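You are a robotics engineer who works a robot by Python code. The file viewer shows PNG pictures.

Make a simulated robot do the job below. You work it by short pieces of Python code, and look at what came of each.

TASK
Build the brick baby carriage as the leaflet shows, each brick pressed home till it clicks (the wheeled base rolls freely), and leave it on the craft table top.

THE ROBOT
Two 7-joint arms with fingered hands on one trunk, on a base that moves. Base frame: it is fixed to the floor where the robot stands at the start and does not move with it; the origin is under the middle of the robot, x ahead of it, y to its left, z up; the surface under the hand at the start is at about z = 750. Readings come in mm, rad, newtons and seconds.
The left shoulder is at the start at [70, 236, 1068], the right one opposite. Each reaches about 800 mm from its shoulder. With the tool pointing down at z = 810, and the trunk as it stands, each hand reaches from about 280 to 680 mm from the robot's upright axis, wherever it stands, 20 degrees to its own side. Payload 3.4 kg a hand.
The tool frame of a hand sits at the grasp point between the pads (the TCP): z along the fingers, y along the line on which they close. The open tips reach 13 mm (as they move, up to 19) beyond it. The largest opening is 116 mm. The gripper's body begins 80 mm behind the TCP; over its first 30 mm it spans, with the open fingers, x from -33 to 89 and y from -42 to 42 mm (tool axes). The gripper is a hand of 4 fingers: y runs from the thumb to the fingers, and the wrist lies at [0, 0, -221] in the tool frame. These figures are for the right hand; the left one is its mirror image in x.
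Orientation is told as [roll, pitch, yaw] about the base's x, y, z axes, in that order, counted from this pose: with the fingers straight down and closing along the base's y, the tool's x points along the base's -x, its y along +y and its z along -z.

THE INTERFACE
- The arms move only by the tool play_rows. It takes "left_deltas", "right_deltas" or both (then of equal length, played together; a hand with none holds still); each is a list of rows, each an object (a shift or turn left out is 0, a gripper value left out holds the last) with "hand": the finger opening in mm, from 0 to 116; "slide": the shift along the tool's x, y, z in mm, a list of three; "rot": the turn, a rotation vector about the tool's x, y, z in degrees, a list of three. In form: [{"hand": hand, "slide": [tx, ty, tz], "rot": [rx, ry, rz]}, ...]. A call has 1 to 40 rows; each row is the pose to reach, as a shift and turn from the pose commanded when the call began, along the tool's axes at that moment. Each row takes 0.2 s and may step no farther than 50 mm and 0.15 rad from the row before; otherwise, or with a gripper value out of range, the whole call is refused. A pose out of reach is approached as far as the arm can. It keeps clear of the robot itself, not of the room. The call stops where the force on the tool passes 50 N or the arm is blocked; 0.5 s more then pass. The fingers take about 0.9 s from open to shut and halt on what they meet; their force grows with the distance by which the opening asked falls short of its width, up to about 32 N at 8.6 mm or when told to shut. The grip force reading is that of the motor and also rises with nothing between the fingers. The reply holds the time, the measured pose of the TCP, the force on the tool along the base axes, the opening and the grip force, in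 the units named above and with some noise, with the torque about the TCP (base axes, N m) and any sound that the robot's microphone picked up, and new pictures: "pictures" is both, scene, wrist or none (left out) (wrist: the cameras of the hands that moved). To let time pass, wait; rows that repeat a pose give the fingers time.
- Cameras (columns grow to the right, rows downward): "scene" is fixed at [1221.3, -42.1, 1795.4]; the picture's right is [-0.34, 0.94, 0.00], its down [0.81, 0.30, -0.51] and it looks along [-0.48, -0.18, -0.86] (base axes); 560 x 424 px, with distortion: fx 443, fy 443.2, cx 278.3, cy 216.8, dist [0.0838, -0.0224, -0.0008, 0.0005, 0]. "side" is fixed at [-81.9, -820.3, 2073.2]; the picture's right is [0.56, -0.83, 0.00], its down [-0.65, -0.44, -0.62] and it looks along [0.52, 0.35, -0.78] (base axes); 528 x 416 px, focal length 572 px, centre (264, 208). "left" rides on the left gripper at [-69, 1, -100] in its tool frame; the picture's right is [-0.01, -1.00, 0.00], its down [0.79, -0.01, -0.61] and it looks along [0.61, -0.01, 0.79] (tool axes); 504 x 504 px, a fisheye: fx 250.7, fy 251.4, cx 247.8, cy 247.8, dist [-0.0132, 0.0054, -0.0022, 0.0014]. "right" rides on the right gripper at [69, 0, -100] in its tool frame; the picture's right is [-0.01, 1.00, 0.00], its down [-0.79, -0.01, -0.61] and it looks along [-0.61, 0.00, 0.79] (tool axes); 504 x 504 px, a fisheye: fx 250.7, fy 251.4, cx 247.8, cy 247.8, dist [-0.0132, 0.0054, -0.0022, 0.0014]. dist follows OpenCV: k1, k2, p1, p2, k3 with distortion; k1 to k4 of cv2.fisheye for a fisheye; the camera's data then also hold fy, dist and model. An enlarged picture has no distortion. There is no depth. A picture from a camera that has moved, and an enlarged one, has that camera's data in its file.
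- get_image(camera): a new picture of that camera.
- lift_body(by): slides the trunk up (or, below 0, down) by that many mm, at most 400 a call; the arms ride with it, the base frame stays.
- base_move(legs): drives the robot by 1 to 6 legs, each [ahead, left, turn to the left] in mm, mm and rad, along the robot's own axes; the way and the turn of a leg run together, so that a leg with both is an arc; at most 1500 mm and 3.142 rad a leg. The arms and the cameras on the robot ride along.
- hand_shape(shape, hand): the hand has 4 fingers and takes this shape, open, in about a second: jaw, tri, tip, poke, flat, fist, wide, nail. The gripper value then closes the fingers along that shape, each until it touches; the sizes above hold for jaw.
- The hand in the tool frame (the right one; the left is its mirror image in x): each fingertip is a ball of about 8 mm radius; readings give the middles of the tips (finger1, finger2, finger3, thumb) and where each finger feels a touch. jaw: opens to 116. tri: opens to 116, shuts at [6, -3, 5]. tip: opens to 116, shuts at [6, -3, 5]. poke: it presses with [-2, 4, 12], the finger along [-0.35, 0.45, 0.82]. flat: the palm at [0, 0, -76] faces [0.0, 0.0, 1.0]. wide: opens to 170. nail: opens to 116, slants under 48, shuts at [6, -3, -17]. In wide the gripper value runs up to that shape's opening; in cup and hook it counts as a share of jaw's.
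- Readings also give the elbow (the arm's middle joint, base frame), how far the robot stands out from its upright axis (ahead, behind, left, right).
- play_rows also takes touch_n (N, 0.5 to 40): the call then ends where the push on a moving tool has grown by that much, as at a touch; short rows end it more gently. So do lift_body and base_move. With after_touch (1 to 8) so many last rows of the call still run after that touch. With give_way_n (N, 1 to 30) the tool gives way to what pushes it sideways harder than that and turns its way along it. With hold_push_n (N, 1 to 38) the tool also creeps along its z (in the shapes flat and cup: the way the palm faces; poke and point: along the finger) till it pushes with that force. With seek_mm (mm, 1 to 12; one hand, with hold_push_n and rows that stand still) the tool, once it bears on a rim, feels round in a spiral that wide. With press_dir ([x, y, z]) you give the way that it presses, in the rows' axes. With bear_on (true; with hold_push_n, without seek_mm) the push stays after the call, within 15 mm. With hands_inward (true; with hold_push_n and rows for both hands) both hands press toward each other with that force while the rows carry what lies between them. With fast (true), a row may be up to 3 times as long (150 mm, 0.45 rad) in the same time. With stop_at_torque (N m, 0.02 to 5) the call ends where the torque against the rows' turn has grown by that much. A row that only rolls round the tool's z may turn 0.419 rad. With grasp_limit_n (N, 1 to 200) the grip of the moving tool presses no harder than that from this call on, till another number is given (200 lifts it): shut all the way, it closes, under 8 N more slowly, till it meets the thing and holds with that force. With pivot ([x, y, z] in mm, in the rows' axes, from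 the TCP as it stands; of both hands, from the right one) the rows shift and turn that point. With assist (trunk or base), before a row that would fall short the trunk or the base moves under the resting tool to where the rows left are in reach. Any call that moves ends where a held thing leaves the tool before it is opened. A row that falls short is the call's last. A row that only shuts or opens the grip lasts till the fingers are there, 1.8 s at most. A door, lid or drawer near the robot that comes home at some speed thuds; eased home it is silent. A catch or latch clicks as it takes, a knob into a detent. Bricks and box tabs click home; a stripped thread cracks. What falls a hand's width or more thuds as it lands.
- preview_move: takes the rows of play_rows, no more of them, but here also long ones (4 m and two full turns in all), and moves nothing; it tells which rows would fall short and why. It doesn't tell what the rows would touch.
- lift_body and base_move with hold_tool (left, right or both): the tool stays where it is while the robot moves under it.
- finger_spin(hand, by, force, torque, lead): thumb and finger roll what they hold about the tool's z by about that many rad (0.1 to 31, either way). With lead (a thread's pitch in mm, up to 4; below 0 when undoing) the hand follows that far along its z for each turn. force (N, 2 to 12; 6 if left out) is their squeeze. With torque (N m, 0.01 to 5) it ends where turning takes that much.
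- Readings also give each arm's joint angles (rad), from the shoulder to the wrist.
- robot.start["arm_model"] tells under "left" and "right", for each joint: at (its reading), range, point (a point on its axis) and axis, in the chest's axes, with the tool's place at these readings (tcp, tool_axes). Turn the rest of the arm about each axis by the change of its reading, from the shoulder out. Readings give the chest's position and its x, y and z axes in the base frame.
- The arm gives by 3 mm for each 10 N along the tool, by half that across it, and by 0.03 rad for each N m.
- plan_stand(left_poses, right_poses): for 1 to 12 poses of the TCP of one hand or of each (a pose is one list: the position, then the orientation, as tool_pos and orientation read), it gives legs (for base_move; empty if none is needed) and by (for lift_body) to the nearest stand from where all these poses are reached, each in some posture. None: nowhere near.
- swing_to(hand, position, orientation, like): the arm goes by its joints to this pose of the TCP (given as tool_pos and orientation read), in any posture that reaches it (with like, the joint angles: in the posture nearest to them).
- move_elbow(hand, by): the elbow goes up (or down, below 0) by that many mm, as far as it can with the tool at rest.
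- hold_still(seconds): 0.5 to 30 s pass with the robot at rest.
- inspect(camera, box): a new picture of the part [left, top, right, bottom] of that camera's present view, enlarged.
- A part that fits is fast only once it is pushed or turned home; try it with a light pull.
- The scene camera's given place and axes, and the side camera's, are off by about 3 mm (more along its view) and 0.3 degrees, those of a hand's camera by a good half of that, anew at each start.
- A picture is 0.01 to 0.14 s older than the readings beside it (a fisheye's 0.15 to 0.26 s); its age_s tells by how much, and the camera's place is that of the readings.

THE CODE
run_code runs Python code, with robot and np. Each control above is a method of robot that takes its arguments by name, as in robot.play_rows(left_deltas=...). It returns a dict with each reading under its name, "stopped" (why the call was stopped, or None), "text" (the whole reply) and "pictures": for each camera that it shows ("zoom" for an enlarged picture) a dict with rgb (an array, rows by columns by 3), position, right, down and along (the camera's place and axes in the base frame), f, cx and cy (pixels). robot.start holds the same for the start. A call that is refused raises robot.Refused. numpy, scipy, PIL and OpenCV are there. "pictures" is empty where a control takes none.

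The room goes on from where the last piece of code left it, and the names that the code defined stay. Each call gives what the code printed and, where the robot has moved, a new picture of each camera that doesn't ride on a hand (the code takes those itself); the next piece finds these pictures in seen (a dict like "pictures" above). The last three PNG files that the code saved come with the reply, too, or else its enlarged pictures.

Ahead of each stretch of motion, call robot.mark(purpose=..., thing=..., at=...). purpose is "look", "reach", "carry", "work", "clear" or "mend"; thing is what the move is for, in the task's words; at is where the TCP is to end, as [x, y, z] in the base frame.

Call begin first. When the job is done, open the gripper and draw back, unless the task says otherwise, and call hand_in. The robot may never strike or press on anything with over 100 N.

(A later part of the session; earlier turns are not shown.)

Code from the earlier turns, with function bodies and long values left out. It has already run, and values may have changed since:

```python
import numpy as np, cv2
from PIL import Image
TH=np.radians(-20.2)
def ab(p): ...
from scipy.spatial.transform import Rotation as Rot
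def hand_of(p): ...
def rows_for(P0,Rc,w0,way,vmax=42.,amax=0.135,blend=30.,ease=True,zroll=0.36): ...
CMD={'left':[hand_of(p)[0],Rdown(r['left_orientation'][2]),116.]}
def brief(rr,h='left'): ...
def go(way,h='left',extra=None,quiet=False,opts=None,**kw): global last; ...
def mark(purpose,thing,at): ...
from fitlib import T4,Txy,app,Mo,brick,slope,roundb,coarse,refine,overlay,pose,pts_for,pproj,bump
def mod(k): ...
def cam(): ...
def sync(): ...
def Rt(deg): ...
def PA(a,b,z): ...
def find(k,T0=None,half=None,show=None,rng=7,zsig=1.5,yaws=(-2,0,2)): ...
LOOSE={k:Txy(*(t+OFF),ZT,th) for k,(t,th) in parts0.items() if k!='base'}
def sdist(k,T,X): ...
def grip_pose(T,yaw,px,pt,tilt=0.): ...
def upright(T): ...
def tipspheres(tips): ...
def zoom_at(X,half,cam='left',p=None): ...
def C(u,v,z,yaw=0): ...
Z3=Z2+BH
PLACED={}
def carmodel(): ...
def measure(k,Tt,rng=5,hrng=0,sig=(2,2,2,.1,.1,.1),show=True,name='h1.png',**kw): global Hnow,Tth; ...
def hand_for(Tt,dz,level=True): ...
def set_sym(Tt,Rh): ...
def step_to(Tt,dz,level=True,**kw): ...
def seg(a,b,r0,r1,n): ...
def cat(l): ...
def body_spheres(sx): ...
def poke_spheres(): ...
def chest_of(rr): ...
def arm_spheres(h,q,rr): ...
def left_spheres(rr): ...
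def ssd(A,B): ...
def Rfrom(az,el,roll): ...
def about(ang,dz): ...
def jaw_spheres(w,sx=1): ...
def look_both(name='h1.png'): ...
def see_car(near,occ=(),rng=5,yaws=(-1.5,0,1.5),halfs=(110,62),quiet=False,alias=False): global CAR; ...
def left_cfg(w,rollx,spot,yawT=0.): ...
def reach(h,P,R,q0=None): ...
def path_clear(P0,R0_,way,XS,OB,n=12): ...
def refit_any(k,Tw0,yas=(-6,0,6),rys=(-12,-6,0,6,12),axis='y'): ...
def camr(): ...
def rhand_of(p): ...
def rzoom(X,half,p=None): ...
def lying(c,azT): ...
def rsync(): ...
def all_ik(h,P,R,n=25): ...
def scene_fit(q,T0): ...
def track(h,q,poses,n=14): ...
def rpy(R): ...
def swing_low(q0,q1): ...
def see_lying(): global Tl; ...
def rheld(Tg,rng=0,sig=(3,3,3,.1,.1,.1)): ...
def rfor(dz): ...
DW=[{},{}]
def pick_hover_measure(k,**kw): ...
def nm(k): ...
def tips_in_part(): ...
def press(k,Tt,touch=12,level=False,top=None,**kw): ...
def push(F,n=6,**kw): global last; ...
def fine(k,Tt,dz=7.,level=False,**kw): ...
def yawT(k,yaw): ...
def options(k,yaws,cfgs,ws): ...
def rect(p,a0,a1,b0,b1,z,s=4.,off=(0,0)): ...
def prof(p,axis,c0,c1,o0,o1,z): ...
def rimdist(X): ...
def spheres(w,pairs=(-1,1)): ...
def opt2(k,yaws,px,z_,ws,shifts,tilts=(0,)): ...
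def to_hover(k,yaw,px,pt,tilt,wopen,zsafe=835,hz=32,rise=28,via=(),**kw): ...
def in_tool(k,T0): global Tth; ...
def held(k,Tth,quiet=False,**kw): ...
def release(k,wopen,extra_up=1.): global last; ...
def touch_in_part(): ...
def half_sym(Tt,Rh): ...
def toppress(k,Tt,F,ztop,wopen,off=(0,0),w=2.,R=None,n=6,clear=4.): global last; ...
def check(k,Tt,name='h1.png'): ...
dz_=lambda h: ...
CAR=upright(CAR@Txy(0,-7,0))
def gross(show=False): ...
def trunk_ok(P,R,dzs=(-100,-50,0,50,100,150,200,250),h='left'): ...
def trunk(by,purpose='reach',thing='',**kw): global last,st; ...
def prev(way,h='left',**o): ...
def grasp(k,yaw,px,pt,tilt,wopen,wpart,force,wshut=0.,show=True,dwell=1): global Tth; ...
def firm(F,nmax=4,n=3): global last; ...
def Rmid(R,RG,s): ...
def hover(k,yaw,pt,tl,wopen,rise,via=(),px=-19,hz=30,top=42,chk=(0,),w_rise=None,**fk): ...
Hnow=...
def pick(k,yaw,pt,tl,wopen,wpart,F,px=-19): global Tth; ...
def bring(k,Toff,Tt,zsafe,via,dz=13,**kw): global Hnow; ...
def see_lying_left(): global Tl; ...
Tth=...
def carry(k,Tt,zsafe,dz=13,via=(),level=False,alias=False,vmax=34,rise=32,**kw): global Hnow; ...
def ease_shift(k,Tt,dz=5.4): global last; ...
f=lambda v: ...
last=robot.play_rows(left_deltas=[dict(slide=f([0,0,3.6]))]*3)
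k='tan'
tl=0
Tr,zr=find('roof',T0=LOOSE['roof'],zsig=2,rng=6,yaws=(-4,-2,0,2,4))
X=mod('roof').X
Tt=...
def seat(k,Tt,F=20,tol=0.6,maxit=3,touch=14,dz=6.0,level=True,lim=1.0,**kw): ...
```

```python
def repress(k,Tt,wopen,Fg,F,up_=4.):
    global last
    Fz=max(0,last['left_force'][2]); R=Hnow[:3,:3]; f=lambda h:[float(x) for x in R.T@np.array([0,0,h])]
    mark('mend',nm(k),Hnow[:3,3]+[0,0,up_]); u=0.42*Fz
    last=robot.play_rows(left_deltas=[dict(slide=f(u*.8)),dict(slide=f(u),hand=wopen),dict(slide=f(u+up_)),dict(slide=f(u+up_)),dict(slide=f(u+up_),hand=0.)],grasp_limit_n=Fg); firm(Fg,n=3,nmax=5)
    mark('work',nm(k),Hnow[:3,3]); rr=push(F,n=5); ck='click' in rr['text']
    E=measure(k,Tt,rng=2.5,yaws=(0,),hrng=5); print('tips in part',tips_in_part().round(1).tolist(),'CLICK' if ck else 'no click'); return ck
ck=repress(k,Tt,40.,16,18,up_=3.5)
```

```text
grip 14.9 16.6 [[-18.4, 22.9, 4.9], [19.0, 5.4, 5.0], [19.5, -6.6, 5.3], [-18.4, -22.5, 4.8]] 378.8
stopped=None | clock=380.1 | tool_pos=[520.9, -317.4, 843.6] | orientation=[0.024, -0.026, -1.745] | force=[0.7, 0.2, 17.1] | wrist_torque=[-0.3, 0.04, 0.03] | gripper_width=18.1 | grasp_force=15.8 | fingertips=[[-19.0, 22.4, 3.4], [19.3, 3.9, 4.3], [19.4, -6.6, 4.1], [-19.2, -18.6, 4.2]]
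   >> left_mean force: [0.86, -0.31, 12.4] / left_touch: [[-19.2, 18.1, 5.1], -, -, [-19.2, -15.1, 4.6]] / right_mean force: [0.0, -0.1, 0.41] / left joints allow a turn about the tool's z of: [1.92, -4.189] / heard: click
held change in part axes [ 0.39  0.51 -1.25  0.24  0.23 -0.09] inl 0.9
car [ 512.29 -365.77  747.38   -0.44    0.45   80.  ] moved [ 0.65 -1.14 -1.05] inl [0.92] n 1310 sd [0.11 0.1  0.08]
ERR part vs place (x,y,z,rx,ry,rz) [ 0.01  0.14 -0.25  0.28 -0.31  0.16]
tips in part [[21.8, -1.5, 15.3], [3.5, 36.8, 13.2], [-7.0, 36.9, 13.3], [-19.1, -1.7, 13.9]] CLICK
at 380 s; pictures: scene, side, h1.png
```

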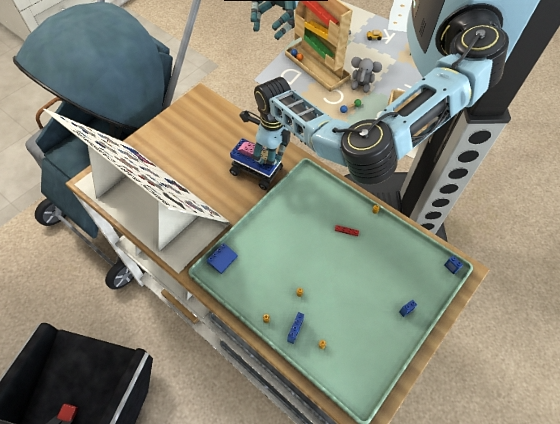

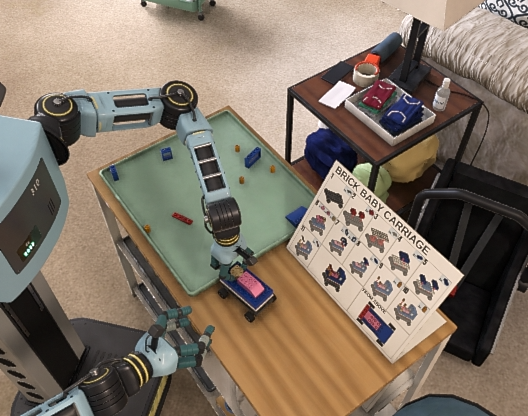

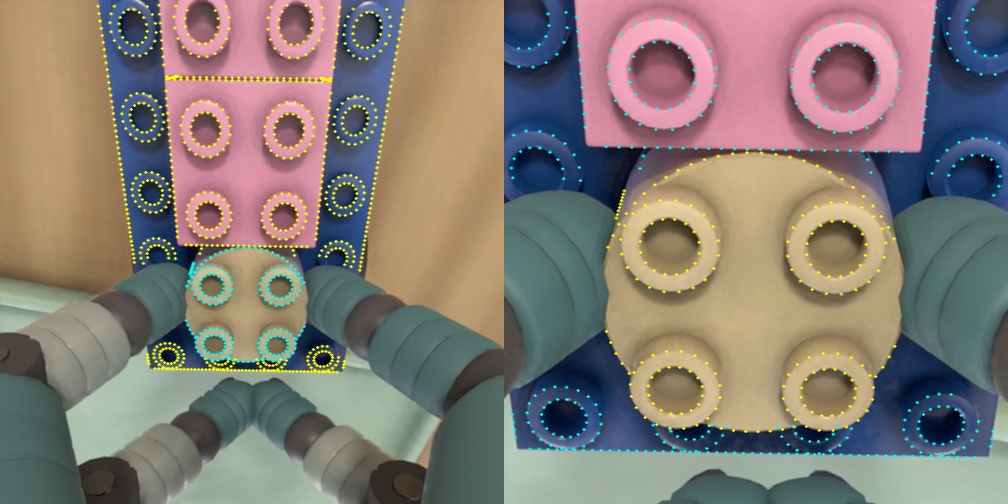

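```python
release(k,50.)
PLACED[k]=C(96,32,Z3); mcar=carmodel(); del LOOSE[k]
k='win4'; tl=0
X=mod(k).X; print(X.min(0),X.max(0))
opt2(k,(90,270),-19,17,(82,64,30,0),(0,),(0,10))
hover(k,270,[0,0,17],tl,82.,30,via=[(PA(680,-20,872),.3,None)],chk=(64,30,0),top=60,hz=42)
```

```text
released [0.0, 0.0, 0.0] 51.6 None []
[-31.8  -7.8   0. ] [31.8   7.8  42.75]
win4 yaw 90 table 106 t0 s0: -1.2 rim | t10 s0: 4.0 rim
win4 yaw 270 table -74 t0 s0: 4.2 rim | t10 s0: 4.5 rim
stopped=None | clock=385.4 | tool_pos=[915.5, -88.4, 818.4] | orientation=[-0.007, 0.013, -1.641] | force=[-0.2, -0.1, 0.0] | wrist_torque=[-0.02, -0.03, 0.0] | gripper_width=82.3 | grasp_force=0.0 | fingertips=[[-18.8, 48.6, 5.1], [18.9, 49.2, 4.5], [18.7, -48.9, 4.8], [-18.1, -48.9, 4.6]]
   >> left_mean force: [0.17, -0.01, -0.31] / right_mean force: [0.08, -0.27, -0.03] / left joints allow a turn about the tool's z of: [0.524, -5.236]
   rows 15 cam-hand [914.49 -85.45 815.59] off cmd [-2.13  2.49 -1.41] rot(deg) [ 0.81  0.23 -0.12] q [1.14, 1.365, -1.651, 1.033, -1.379, 1.108, -2.37] chest z 1211.7
win4 [ 915.83 -105.65  751.77   -0.1     0.01   -3.79] inl 0.97 sd [0.08 0.07 0.18] shift [ 0.52  1.24 -1.23]
clear [(82.0, 3.7, 'rim'), (64, 11.5, 'rim'), (30, 18.1, 'or3'), (0, 14.2, 'or3')]
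side car vs belief [ 0.37 -1.88 -0.15 -0.07 -0.31  0.23] inl 0.87
scene car vs belief [-1.07 -3.74 -0.76 -0.1  -0.47  0.05] inl 0.84
at 385 s; pictures: scene, side, h1.png
```

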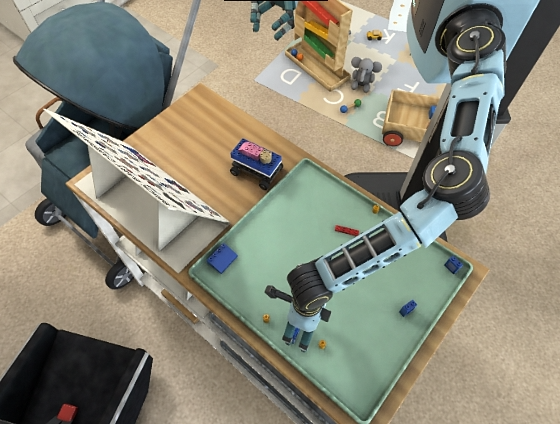

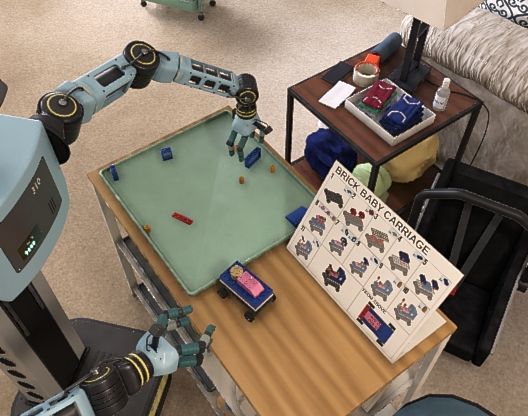

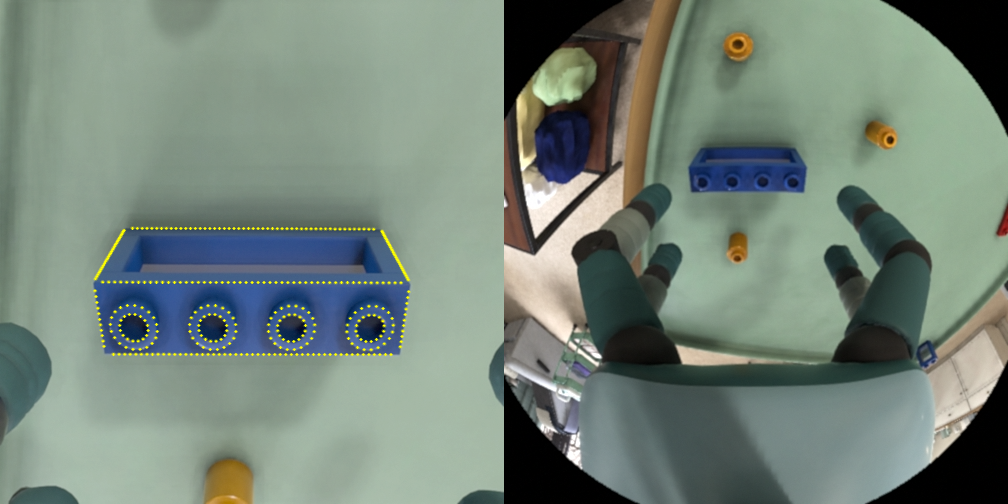

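```python
ok=pick(k,270,[0,0,20],0,78.,64.,16)
Tt=half_sym(C(120,32,Z3,90),Rt(-80)); Trel=np.linalg.inv(C(120,32,Z3,90))@Tt
rsync(); print(ok,CMD['right'][0],ab(CMD['right'][0]),CMD['right'][2])
def steady_pose(u,v,z,el,az=None,h=0.):
    az=np.degrees(np.arctan2(-CAR[1,1],-CAR[0,1])-TH) if az is None else az
    R=Rfrom(az,el,180); c=app(CAR@C(u,v,z),[0,0,8+h]); return c-R@np.array([-19,0,5.]),R
for el in (15,22,30):
    Ps,Rs=steady_pose(48,38,Z3+23.55,el,h=7)
    print(el,Ps,Rs[:,0],prev([(Ps+[0,0,25]-Rs[:,2]*25,Rs,4.),(Ps,Rs,4.),(Ps-[0,0,12],Rs,4.)],h='right',blend=14))
```

```text
stopped=None | clock=388.0 | tool_pos=[919.0, -87.2, 779.7] | orientation=[0.001, 0.001, -1.632] | force=[0.3, -0.5, 0.2] | wrist_torque=[0.01, -0.03, -0.04] | gripper_width=45.6 | grasp_force=16.0 | fingertips=[[-19.3, 36.8, 5.0], [18.6, 8.3, -0.4], [18.1, -9.2, -1.1], [-19.9, -35.6, 4.0]]
   >> left_mean force: [0.05, -0.03, -0.05] / left_touch: [[-19.0, 31.1, 5.2], -, -, [-18.5, -30.9, 4.0]] / right_mean force: [-0.05, 0.13, 0.05] / left joints allow a turn about the tool's z of: [0.524, -5.411]
   rows 7 cam-hand [917.4  -84.28 778.67] off cmd [0.31 2.41 1.9 ] rot(deg) [ 0.21 -0.23  0.32] q [1.044, 1.274, -1.656, 0.901, -1.3, 1.014, -2.429] chest z 1211.7
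held change in part axes [-0.81 -0.32  0.49  0.06  0.77 -0.23] inl 0.93
tips in part [[37.3, 0.2, 20.0], [8.6, 38.0, 25.0], [-8.9, 37.4, 25.5], [-35.1, -0.7, 20.0]] touch [[31.6, 0.5, 19.7], None, None, [-30.4, 0.7, 20.1]]
grip 16.0 45.6 [[-19.3, 36.8, 5.0], [18.6, 8.3, -0.4], [18.1, -9.2, -1.1], [-19.9, -35.6, 4.0]] 388.0
held change in part axes [-0.02 -0.02 -0.   -0.   -0.01 -0.04] inl 0.93
[ -19.34   -0.83   24.51 -179.94   -0.76   90.26] [[37.4, 0.2, 20.0], [8.6, 38.0, 25.0], [-8.9, 37.4, 25.5], [-35.0, -0.7, 20.0]] [[31.7, 0.5, 19.7], None, None, [-30.3, 0.7, 20.1]]
True [ 272.42 -421.46 1045.14] [ 401.2  -301.47] 46.0
15 [ 502.97 -379.46  882.45] [ 0.25 -0.04  0.97] every row is in reach
22 [ 505.33 -379.88  882.29] [ 0.37 -0.07  0.93] every row is in reach
30 [ 507.98 -380.34  881.76] [ 0.49 -0.09  0.87] every row is in reach
at 388 s; pictures: scene, side, h0.png
```

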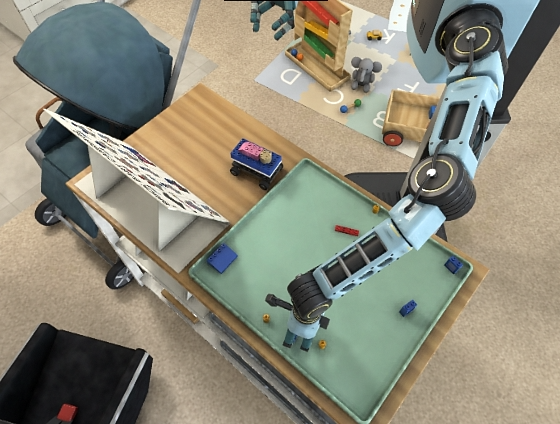

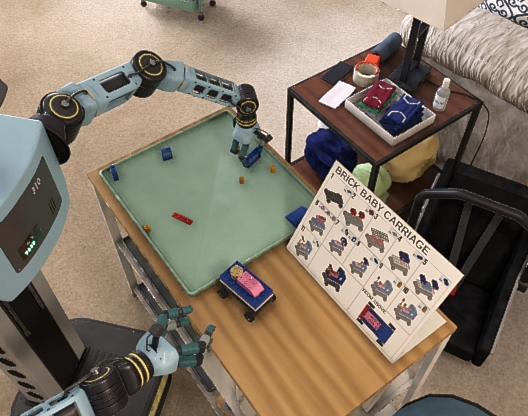

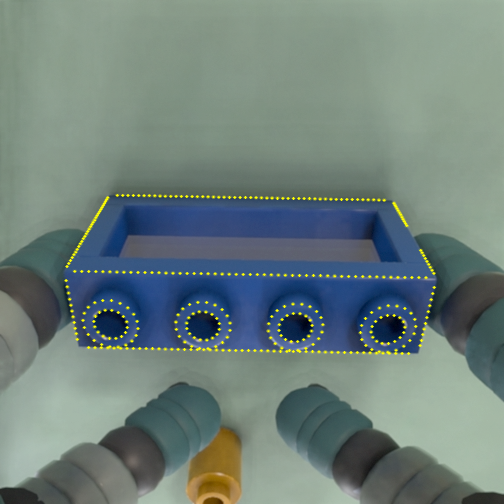

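```python
P,R=sync(); Hnow=T4(P,R); GL,RL=hand_for(Tt,0,True)
def hand_sph(P,R,tips,sx):
    X,r_=tipspheres(tips); X,r_=cat([(X,r_-1),body_spheres(sx)]); return X@R.T+P,r_
LS=hand_sph(GL,RL,[(-19,49,5),(19,49,5),(19,-49,5),(-19,-49,5)],-1)
q,e=reach('left',GL,RL); 
for az in (10,22,34):
  for el in (18,26):
    Ps,Rs=steady_pose(48,34,Z3+23.55,el,az=az); RS=hand_sph(Ps,Rs,jaw_spheres(4)[1],1)
    cl=min((sdist(kk,CAR@T_,RS[0])-RS[1]).min() for kk,T_ in PLACED.items() if kk not in('pink','pslope'))
    Ph=Ps+[0,0,7]
    print(az,el,'hands',round(ssd(LS,RS),1),'build',round(cl,1),prev([(Ph+[0,0,25]-Rs[:,2]*25,Rs,4.),(Ph,Rs,4.),(Ps-[0,0,6],Rs,4.)],h='right',blend=14)[:100])
```

```text
10 18 hands 12.0 build 10.7 every row is in reach
10 26 hands 13.3 build 12.0 every row is in reach
22 18 hands 18.5 build 14.7 every row is in reach
22 26 hands 18.1 build 15.3 every row is in reach
34 18 hands 25.0 build 18.1 every row is in reach
34 26 hands 22.7 build 18.3 every row is in reach
at 388 s; pictures: scene, side
```

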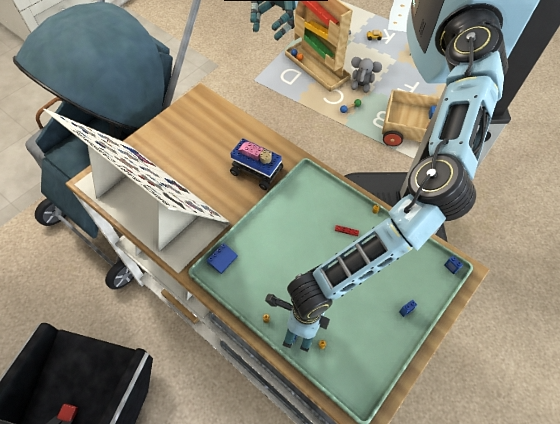

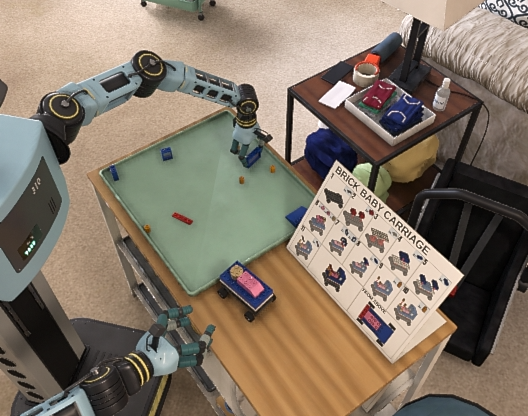

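```python
def go2(wl,wr,ol=None,orr=None,extra=2,align='end',**kw):
    global last
    a=rows_for(*CMD['left'],wl,**(ol or {})); b=rows_for(*CMD['right'],wr,**(orr or {})); n=max(len(a),len(b))
    pad=lambda r:([{}]*(n-len(r))+r if align=='end' else r+[dict(r[-1])]*(n-len(r)))
    a,b=pad(a),pad(b); a+= [dict(a[-1])]*extra; b+=[dict(b[-1])]*extra
    t=robot.preview_move(left_deltas=a,right_deltas=b)['text'].split('\n')[0]
    if not t.startswith('every'): print(t); return None
    rr=robot.play_rows(left_deltas=a,right_deltas=b,**kw); last=rr
    for h,way in (('left',wl),('right',wr)):
        w=[x[2] for x in way if x[2] is not None]; CMD[h]=[np.array(way[-1][0],float),way[-1][1],w[-1] if w else CMD[h][2]]
    brief(rr); print('right',rr['right_tool_pos'],rr['right_force'],rr['right_gripper_width']); return rr
Toff=C(129,32,Z3,90)@Trel
G,RG=hand_for(Toff,13,True)
Ps,Rs=steady_pose(48,34,Z3+23.55,20,az=28,h=11)
wl=[(P+[0,0,36],R,None),(PA(720,30,862),Rmid(R,RG,.6),None),(G+[0,0,16],RG,None),(G,RG,None)]
wr=[(Ps+[0,0,30]-Rs[:,2]*30,Rs,4.),(Ps,Rs,4.)]
mark('carry',nm(k),hand_for(Tt,0,True)[0])
rr=go2(wl,wr,ol=dict(vmax=34,blend=14),orr=dict(vmax=26,blend=14))
if rr and not rr['stopped']:
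    E=measure(k,Toff,rng=6,hrng=1.5); print('vs place',pose(np.linalg.inv(CAR@Tt)@Hnow@Tth))
    Pr,Rr=rsync(); print('right tips in carriage',app(np.linalg.inv(CAR@C(0,0,Z3+23.55)),app(T4(Pr,Rr),np.array(rr['right_fingertips']))).round(1).tolist())
    Image.fromarray(np.hstack([camr()['rgb'],cam()['rgb']])).save('h2.png')
```

```text
stopped=None | clock=391.9 | tool_pos=[529.3, -287.0, 862.8] | orientation=[0.021, -0.012, -1.741] | force=[0.6, -0.1, -0.6] | wrist_torque=[0.02, -0.02, 0.01] | gripper_width=45.5 | grasp_force=15.8 | fingertips=[[-19.3, 36.8, 5.0], [18.8, 8.4, -1.1], [18.1, -9.2, -1.1], [-19.9, -35.6, 4.0]]
   >> left_mean force: [0.14, -0.25, -0.24] / left_touch: [[-18.3, 31.3, 5.0], -, -, [-19.4, -30.5, 3.6]] / right_mean force: [-0.04, -0.25, -0.67] / left joints allow a turn about the tool's z of: [1.92, -4.189] / right joints allow a turn about the tool's z of: [6.283, -0.175]
right [510.5, -379.5, 884.8] [-0.6, 0.4, 0.0] 4.8
held change in part axes [-0.28 -0.87  2.39 -0.27 -0.43  0.03] inl 0.2
car [ 512.06 -363.15  747.92   -0.37    0.31   79.95] moved [2.53 0.68 0.56] inl [0.82] n 1278 sd [0.13 0.15 0.12]
ERR part vs place (x,y,z,rx,ry,rz) [ 2.47 -4.93 15.64 -0.48 -0.51 -0.01]
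vs place [ 2.47  4.07 15.64 -0.48 -0.51 -0.01]
right tips in carriage [[41.8, 17.6, 53.0], [37.1, 29.1, 17.0], [57.2, 35.3, 16.7], [60.1, 23.0, 51.7]]
at 392 s; pictures: scene, side, h1.png, h2.png
```

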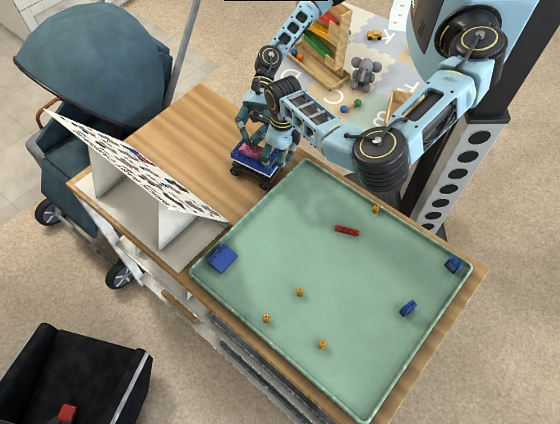

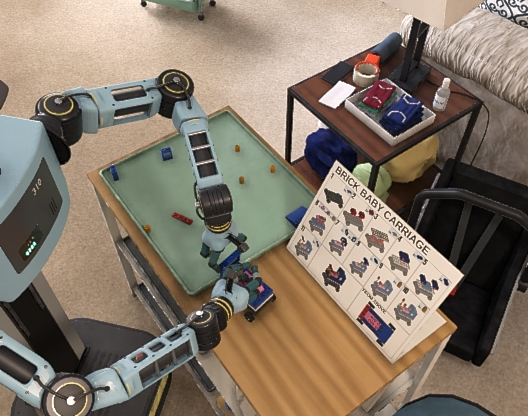

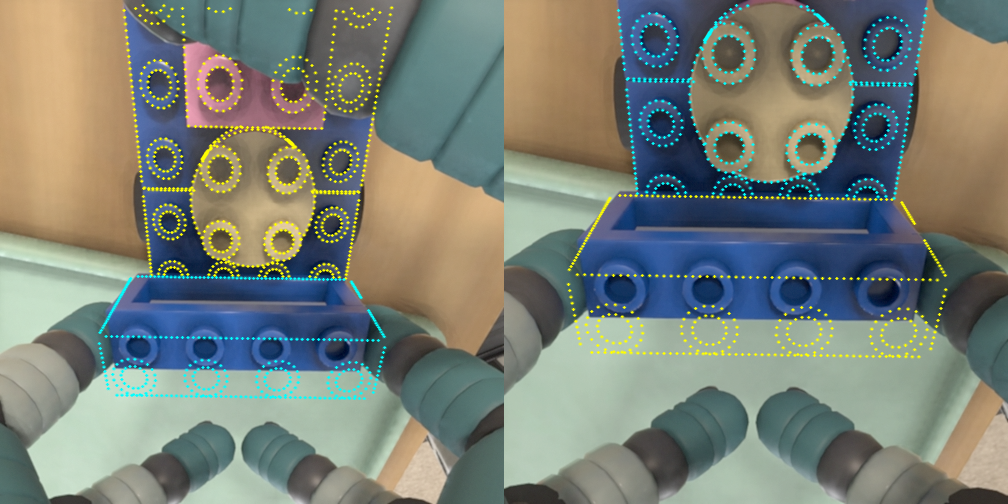

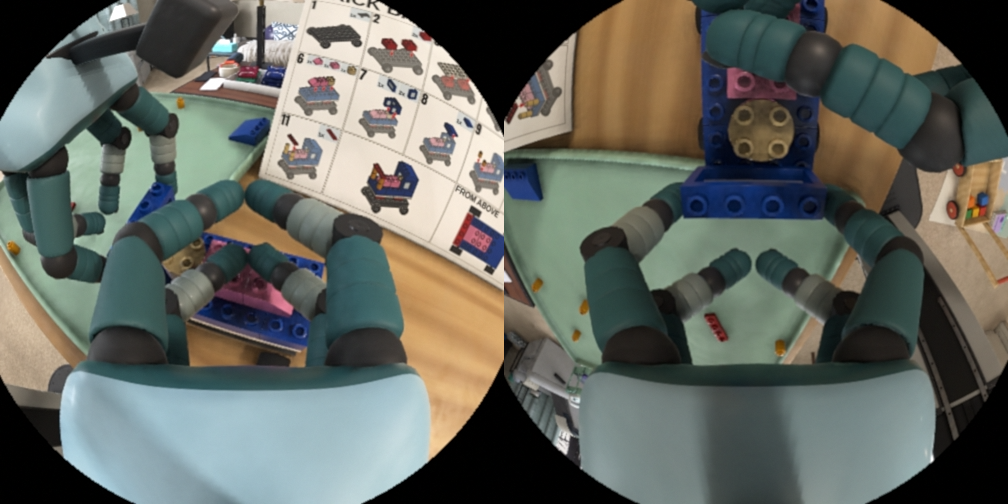

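```python
def refit_held(k,T0,piv,axis=0,angs=range(-16,17,4),dzs=(-9,-6,-3,0),half=100):
    p=cam(); H=T4(*hand_of(p)); z=zoom_at(app(H@T0,mod(k).X[::9]),half,p=p); res=[]
    for a in angs:
        for dz in dzs:
            rv=np.zeros(3); rv[axis]=np.radians(a); Tr=T4(np.array(piv,float),Rot.from_rotvec(rv).as_matrix())@T4(-np.array(piv,float),np.eye(3))
            W=H@T0@Txy(0,0,dz)@Tr
            try:
                T1=coarse([z],mod(k),W,rng=2.5); T2,inf=refine([z],mod(k),T1,Tp=T1,sig6=(4,4,4,.15,.15,.1)); res.append((inf['inl'],a,dz,T2))
            except Exception as e: pass
    res.sort(key=lambda t:-t[0]); print([(r[0],r[1],r[2]) for r in res[:5]])
    return np.linalg.inv(H)@res[0][3],res[0][3],z
T0=np.linalg.inv(T4(*grip_pose(LOOSE[k],270,-19,[0,0,20],0)))@LOOSE[k]
Tn,Tw,z=refit_held(k,T0,[0,0,20],angs=(-12,-6,0,6,12),dzs=(-9,-5,-1))
print(pose(Tn),pose(np.linalg.inv(T0)@Tn))
Image.fromarray(overlay(z,[(mod(k),Tw)],s=1)).save('h1.png')
```

```text
[(0.93, 6, -9), (0.93, 6, -5), (0.76, 0, -9), (0.75, 12, -9), (0.56, 12, -1)]
[ -17.4    -0.54   33.05 -174.13   -0.67   89.91] [-0.54  1.6  -8.05  5.87  0.67  0.09]
at 392 s; pictures: h1.png
```

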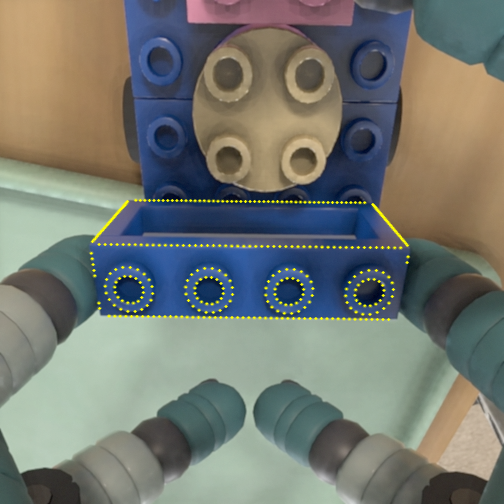

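```python
Tth=Tn
E=measure(k,Tt,rng=2.5,yaws=(0,),hrng=0); print(tips_in_part().round(1).tolist(),touch_in_part())
print('lowest over deck',app(E,mod(k).X)[:,2].min())
G,RG=hand_for(Tt,7.5,True); print(G-Hnow[:3,3],np.degrees(Rot.from_matrix(RG@Hnow[:3,:3].T).as_rotvec()))
Pr,Rr=rsync()
print('hands',ssd(hand_sph(G-[0,0,10],RG,last['left_fingertips'],-1),hand_sph(Pr-[0,0,9],Rr,last['right_fingertips'],1)))
```

```text
held change in part axes [ 0.03  0.01  0.02  0.01 -0.01  0.01] inl 0.95
car [ 512.12 -363.15  747.93   -0.41    0.29   79.93] moved [ 0.01 -0.06  0.02] inl [0.8] n 1487 sd [0.12 0.14 0.11]
ERR part vs place (x,y,z,rx,ry,rz) [ 3.16  6.85  4.7   5.59 -0.14  0.34]
[[37.0, 0.9, 28.5], [8.6, 39.5, 30.3], [-9.0, 38.8, 30.2], [-35.4, 0.5, 28.7]] [[31.5, 1.9, 28.3], None, None, [-30.3, 1.0, 29.1]]
lowest over deck 3.864924957480087
[-3.59 -3.14  0.94] [-5.48  1.09 -0.39]
hands 28.260849120583337
at 392 s; pictures: h1.png
```

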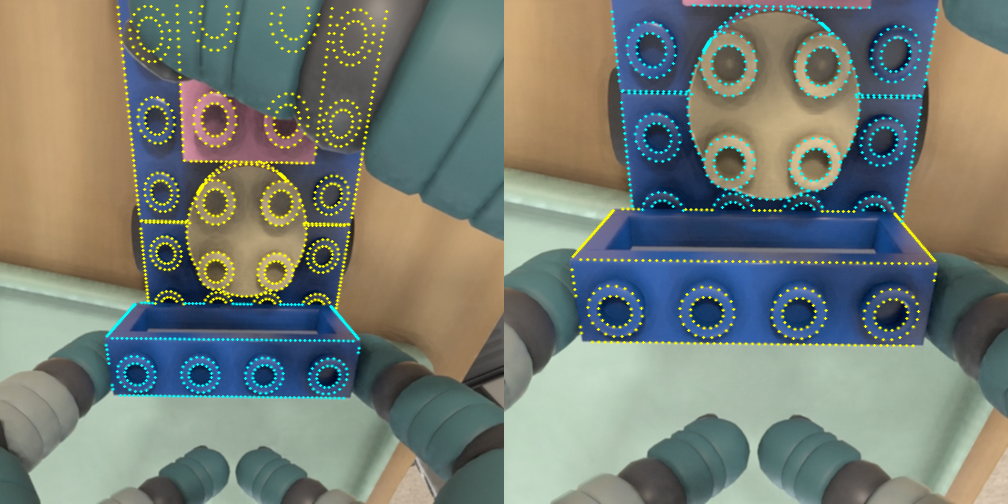

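```python
CMD['left'][0]=Hnow[:3,3].copy(); CMD['left'][1]=Hnow[:3,:3].copy()
G,RG=hand_for(C(121.5,32,Z3,90)@Trel,8,True); mark('carry',nm(k),hand_for(Tt,0,True)[0])
rr=go([(Hnow[:3,3]+[0,0,3.5],Hnow[:3,:3],None),(G,RG,None)],extra=DW,opts=dict(vmax=4,amax=.035,blend=1),grasp_limit_n=24)
E=measure(k,Tt,rng=2.5,yaws=(0,),hrng=3); print(tips_in_part().round(1).tolist(),touch_in_part())
```

```text
stopped=None | clock=393.4 | tool_pos=[524.1, -288.1, 865.0] | orientation=[0.016, -0.11, -1.748] | force=[0.5, 1.0, -0.3] | wrist_torque=[0.0, -0.01, -0.05] | gripper_width=44.0 | grasp_force=24.0 | fingertips=[[-19.3, 36.8, 5.0], [19.4, 6.2, -1.7], [19.4, -5.9, -2.4], [-19.4, -34.7, 4.0]]
   >> left_mean force: [0.05, -0.08, 0.12] / left_touch: [[-19.0, 32.7, 4.6], -, -, [-19.3, -30.9, 4.3]] / right_mean force: [0.17, 0.07, -0.52] / left joints allow a turn about the tool's z of: [1.92, -4.712]
   rows 7 cam-hand [ 524.66 -286.49  862.11] off cmd [-0.58 -1.01 -1.3 ] rot(deg) [-0.13  0.22  0.09] q [1.306, 0.951, -1.663, 1.976, -1.915, 1.264, -1.021] chest z 1210.4
held change in part axes [ 0.42 -0.06  0.13 -0.14  0.04 -0.11] inl 0.95
car [ 511.83 -365.77  747.04   -0.19    0.54   80.22] moved [-2.62 -0.17 -0.91] inl [0.79] n 1306 sd [0.14 0.15 0.12]
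ERR part vs place (x,y,z,rx,ry,rz) [-0.23  2.51  8.05 -0.06  0.01 -0.32]
[[36.5, 1.0, 28.4], [5.9, 40.1, 30.8], [-6.3, 40.2, 31.4], [-35.0, 0.9, 28.5]] [[32.4, 1.3, 28.7], None, None, [-31.2, 1.0, 28.3]]
at 393 s; pictures: scene, side, h1.png
```

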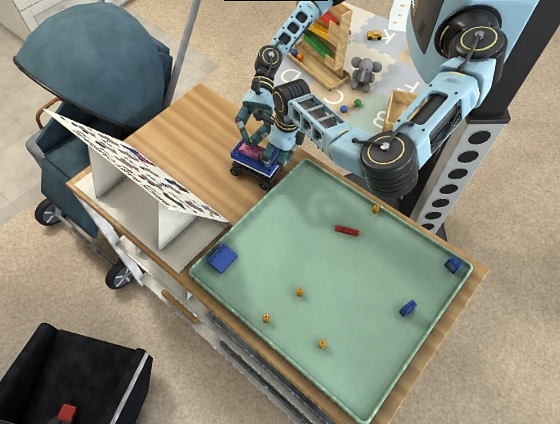

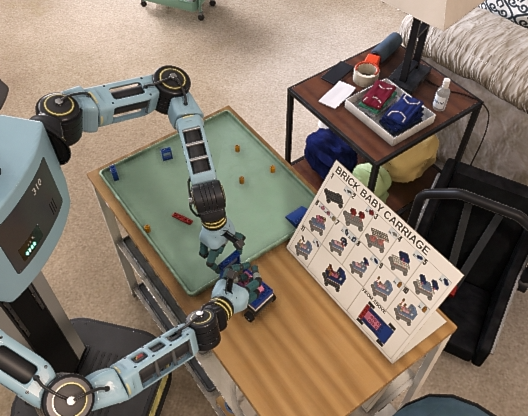

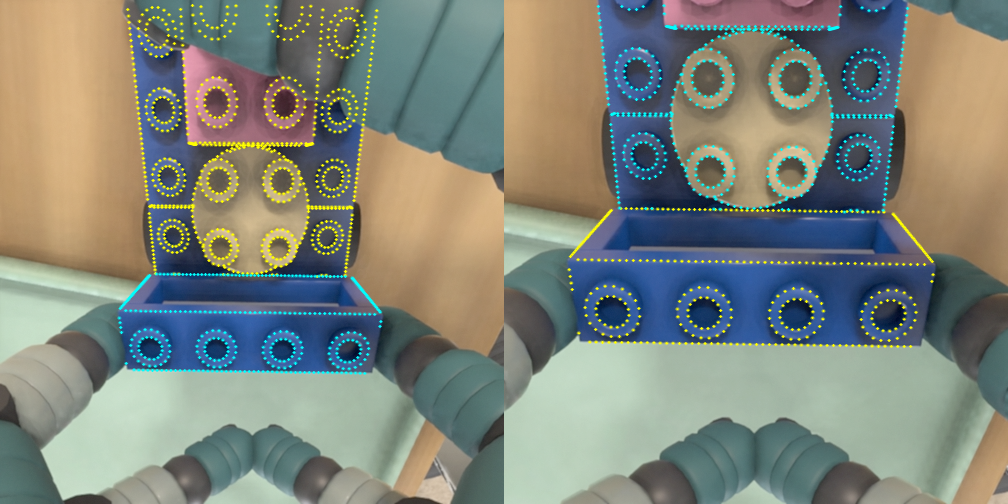

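```python
Pr,Rr=rsync(); mark('work','baby carriage',Pr-[0,0,9])
rr=robot.play_rows(right_deltas=[{}]*6,hold_push_n=6,press_dir=[float(v) for v in Rr.T@np.array([0,0,-1.])],bear_on=True); last=rr; brief(rr,'right')
E=measure(k,Tt,rng=3,yaws=(-1,0,1),hrng=0)
Pr,Rr=rsync(); print('right tips in carriage',app(np.linalg.inv(CAR@C(0,0,Z3+23.55)),app(T4(Pr,Rr),np.array(rr['right_fingertips']))).round(1).tolist())
```

```text
stopped=None | clock=395.2 | tool_pos=[509.6, -380.3, 876.4] | orientation=[0.008, 1.222, -3.004] | force=[0.4, -0.4, 6.4] | wrist_torque=[-0.06, -0.07, 0.0] | gripper_width=4.6 | grasp_force=0.1 | fingertips=[[18.4, 10.2, 3.7], [-19.0, 10.7, 4.4], [-19.3, -10.3, 4.8], [17.9, -9.5, 4.4]]
   >> left_mean force: [-0.02, -0.01, -0.09] / left_touch: [[-18.3, 33.0, 5.5], -, -, [-19.2, -30.6, 3.5]] / right_mean force: [0.21, -0.06, 1.68] / right_still pressing with: 6 / right_touch: [-, [-23.2, 10.0, 14.5], [-24.8, -9.9, 6.5], -] / right joints allow a turn about the tool's z of: [6.283, -0.175]
held change in part axes [ 0.07  0.01 -0.06 -0.01 -0.07 -0.02] inl 0.94
car [ 512.48 -364.38  746.74   -0.41    0.06   80.07] moved [ 1.47 -0.4  -0.28] inl [0.77] n 1366 sd [0.14 0.15 0.12]
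ERR part vs place (x,y,z,rx,ry,rz) [-0.74  2.19  7.89 -0.57  0.17 -0.16]
right tips in carriage [[41.8, 18.3, 45.3], [37.5, 29.9, 10.0], [57.7, 35.9, 9.5], [60.7, 23.8, 44.5]]
at 395 s; pictures: scene, side, h1.png
```

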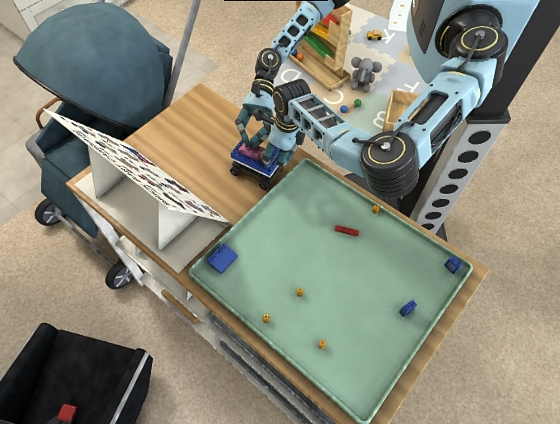

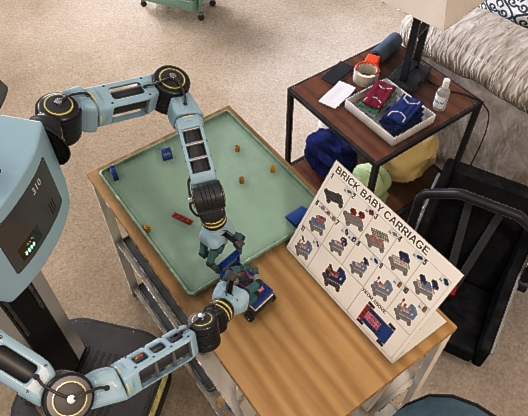

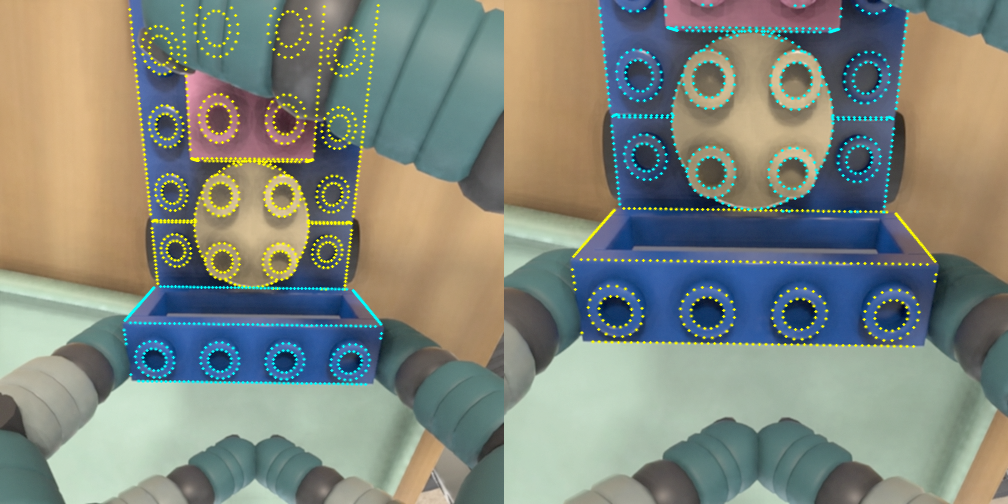

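```python
ck=seat(k,Tt,F=19); print(touch_in_part(),last['right_force'])
```

```text
held change in part axes [ 0.   -0.03  0.04 -0.01 -0.01 -0.01] inl 0.9
car [ 512.32 -363.91  747.56   -0.51    0.04   79.97] moved [0.44 0.24 0.82] inl [0.78] n 1342 sd [0.14 0.16 0.12]
ERR part vs place (x,y,z,rx,ry,rz) [-0.11  0.02  5.94  0.21  0.04 -0.17]
stopped=None | clock=398.2 | tool_pos=[524.1, -290.7, 856.9] | orientation=[0.019, -0.11, -1.74] | force=[2.3, 0.7, 12.1] | wrist_torque=[-0.28, -0.01, -0.01] | gripper_width=44.1 | grasp_force=24.4 | fingertips=[[-18.5, 38.4, 4.8], [19.4, 6.2, -1.7], [19.4, -5.9, -2.4], [-19.4, -34.7, 4.0]]
   >> left_touch: [[-19.2, 33.0, 4.7], -, -, [-18.6, -31.3, 4.1]] / right_still pressing with: 6 / right_touch: [-, [-23.4, 12.1, 14.7], [-25.0, -8.7, 6.8], -] / left joints allow a turn about the tool's z of: [1.92, -4.712]
   rows 8 cam-hand [ 525.87 -287.66  856.37] off cmd [1.44 0.57 5.97] rot(deg) [-0.73  0.09  0.36] q [1.292, 0.93, -1.667, 1.946, -1.925, 1.253, -1.018] chest z 1209.3
held change in part axes [ 0.25 -0.5   0.85 -1.18 -0.14 -0.17] inl 0.89
car [ 513.94 -364.61  747.72   -0.42    0.16   80.09] moved [-0.41 -1.72  0.14] inl [0.77] n 1283 sd [0.14 0.16 0.12]
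ERR part vs place (x,y,z,rx,ry,rz) [ 0.07  0.16  2.05 -1.58 -0.22  0.07]
stopped=None | clock=399.9 | tool_pos=[525.1, -290.6, 855.9] | orientation=[0.02, -0.115, -1.741] | force=[1.2, -0.3, 18.2] | wrist_torque=[-0.39, 0.0, -0.04] | gripper_width=43.9 | grasp_force=23.4 | fingertips=[[-18.5, 38.4, 4.8], [19.4, 6.2, -1.7], [19.4, -5.9, -2.4], [-19.4, -34.7, 4.0]]
   >> left_mean force: [1.18, 0.47, 14.51] / left_touch: [[-18.8, 32.9, 5.1], -, -, [-18.9, -29.9, 4.3]] / right_mean force: [-0.09, -0.9, 5.26] / right_still pressing with: 6 / right_touch: [-, [-23.1, 12.4, 13.2], [-26.2, -9.2, 6.1], -] / left joints allow a turn about the tool's z of: [1.92, -4.189] / heard: click
held change in part axes [0.28 0.92 0.43 1.98 0.07 0.03] inl 0.89
car [ 511.46 -365.44  747.81   -0.44    0.15   80.05] moved [-1.25  2.29  0.11] inl [0.79] n 1197 sd [0.14 0.16 0.12]
ERR part vs place (x,y,z,rx,ry,rz) [ 0.08  0.17 -0.58  0.18 -0.25  0.08]
tips in part [[37.6, 1.9, 27.2], [5.2, 40.2, 29.0], [-6.9, 40.2, 29.6], [-35.5, 0.8, 27.4]] CLICK 
[[32.1, 1.5, 26.9], None, None, [-30.7, 1.3, 27.1]] [0.2, -1.0, 6.0]
at 400 s; pictures: scene, side, h1.png
```

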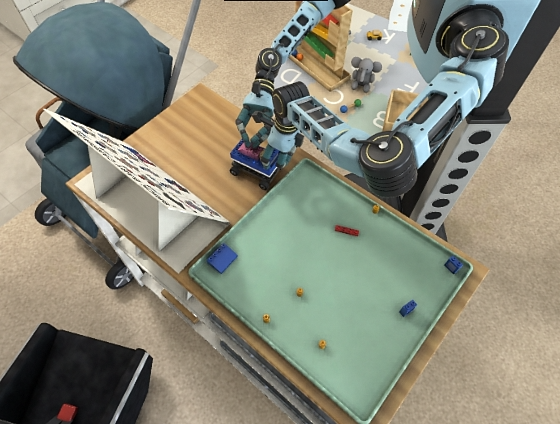

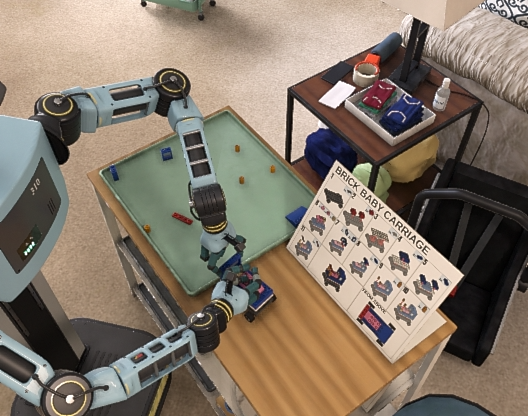

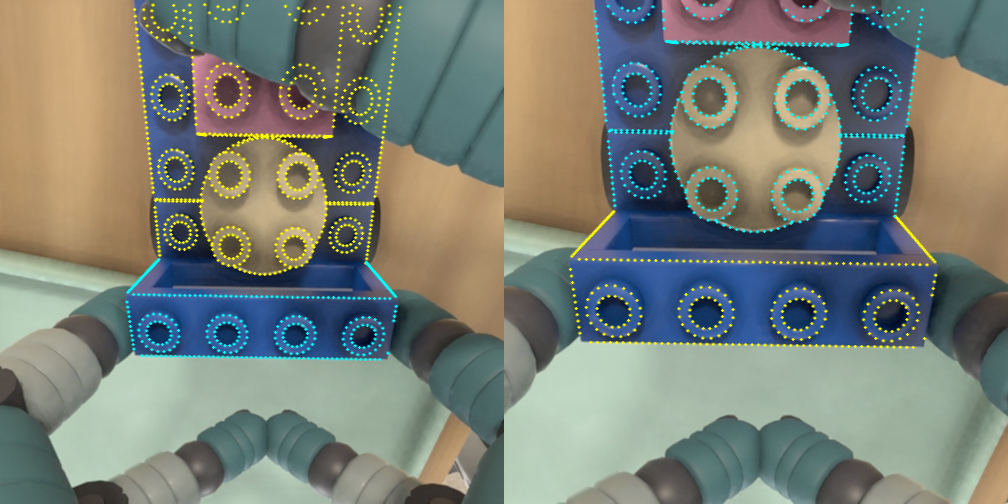

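```python
def release(k,wopen,extra_up=0.5,c=0.42):
    global last
    Fz=max(0,last['left_force'][2]); P,R=sync(); mark('clear',nm(k),P+[0,0,28]); unload=c*Fz+extra_up
    dz=lambda h:[float(v) for v in R.T@np.array([0,0,h])]
    rr=robot.play_rows(left_deltas=[dict(slide=dz(unload*.75)),dict(slide=dz(unload),hand=float(wopen))]+[dict(slide=dz(unload))]); last=rr
    sync(); CMD['left'][2]=float(wopen)
    print('released',rr['left_force'],rr['left_gripper_width'],rr.get('left_touch'),[l for l in rr['text'].split('\n') if 'heard' in l or 'stopped' in l])
release(k,80.)
PLACED[k]=C(120,32,Z3,90); mcar=carmodel(); del LOOSE[k]
k='win2A'; tl=8
opt2(k,(0,180),-19,34,(32,16,0),(0,),(tl,))
G,RG=grip_pose(LOOSE[k],0,-19,[0,0,34],tl); P,R=CMD['left'][:2]; Pr,Rr=rsync(); CMD['right'][2]=4.
wl=[(P+[0,0,36],R,80.),(PA(650,20,885),Rmid(R,RG,.35),60.),(G+[0,0,42],RG,34.),(G+[0,0,28],RG,34.)]
wr=[(Pr+[0,0,22],Rr,None),(PA(425,-285,985),Rr,None)]
mark('reach',nm(k),G)
rr=go2(wl,wr,ol=dict(blend=14),orr=dict(vmax=24,blend=10),align='start')
if rr:
    T,z=pick_hover_measure(k); rsync()
    Image.fromarray(np.hstack([overlay(z,[(mod(k),T)],s=1),cam()['rgb']])).save('h1.png'); gross(True)
```

```text
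released [-0.1, -0.5, 0.9] 79.9 None []
win2A yaw 0 table -15 t8 s0: 31.8 rim
win2A yaw 180 table 165 t8 s0: 36.9 rim
stopped=None | clock=404.5 | tool_pos=[765.7, 133.7, 823.6] | orientation=[-0.007, 0.14, -0.624] | force=[0.4, 0.2, 0.6] | wrist_torque=[0.01, -0.02, 0.01] | gripper_width=33.4 | grasp_force=0.0 | fingertips=[[-19.2, 24.9, 5.6], [19.0, 25.1, 5.1], [19.1, -25.6, 5.9], [-19.6, -25.2, 5.0]]
   >> left_mean force: [0.62, 0.65, -0.89] / right_mean force: [0.06, 0.45, -0.01] / left joints allow a turn about the tool's z of: [1.571, -4.363] / right joints allow a turn about the tool's z of: [6.283, -0.175]
right [301.0, -415.9, 985.3] [0.1, 0.5, -0.8] 4.3
win2A [778.71 128.64 750.95   0.05   0.   -35.84] inl 0.94 sd [0.14 0.13 0.32] shift [ 0.45  1.63 -2.05]
side car vs belief [ 0.88 -2.76 -0.53 -0.11 -0.06  0.24] inl 0.87
scene car vs belief [-0.36 -4.87 -0.76 -0.11 -0.23  0.06] inl 0.82
at 405 s; pictures: scene, side, h1.png, g.png
```

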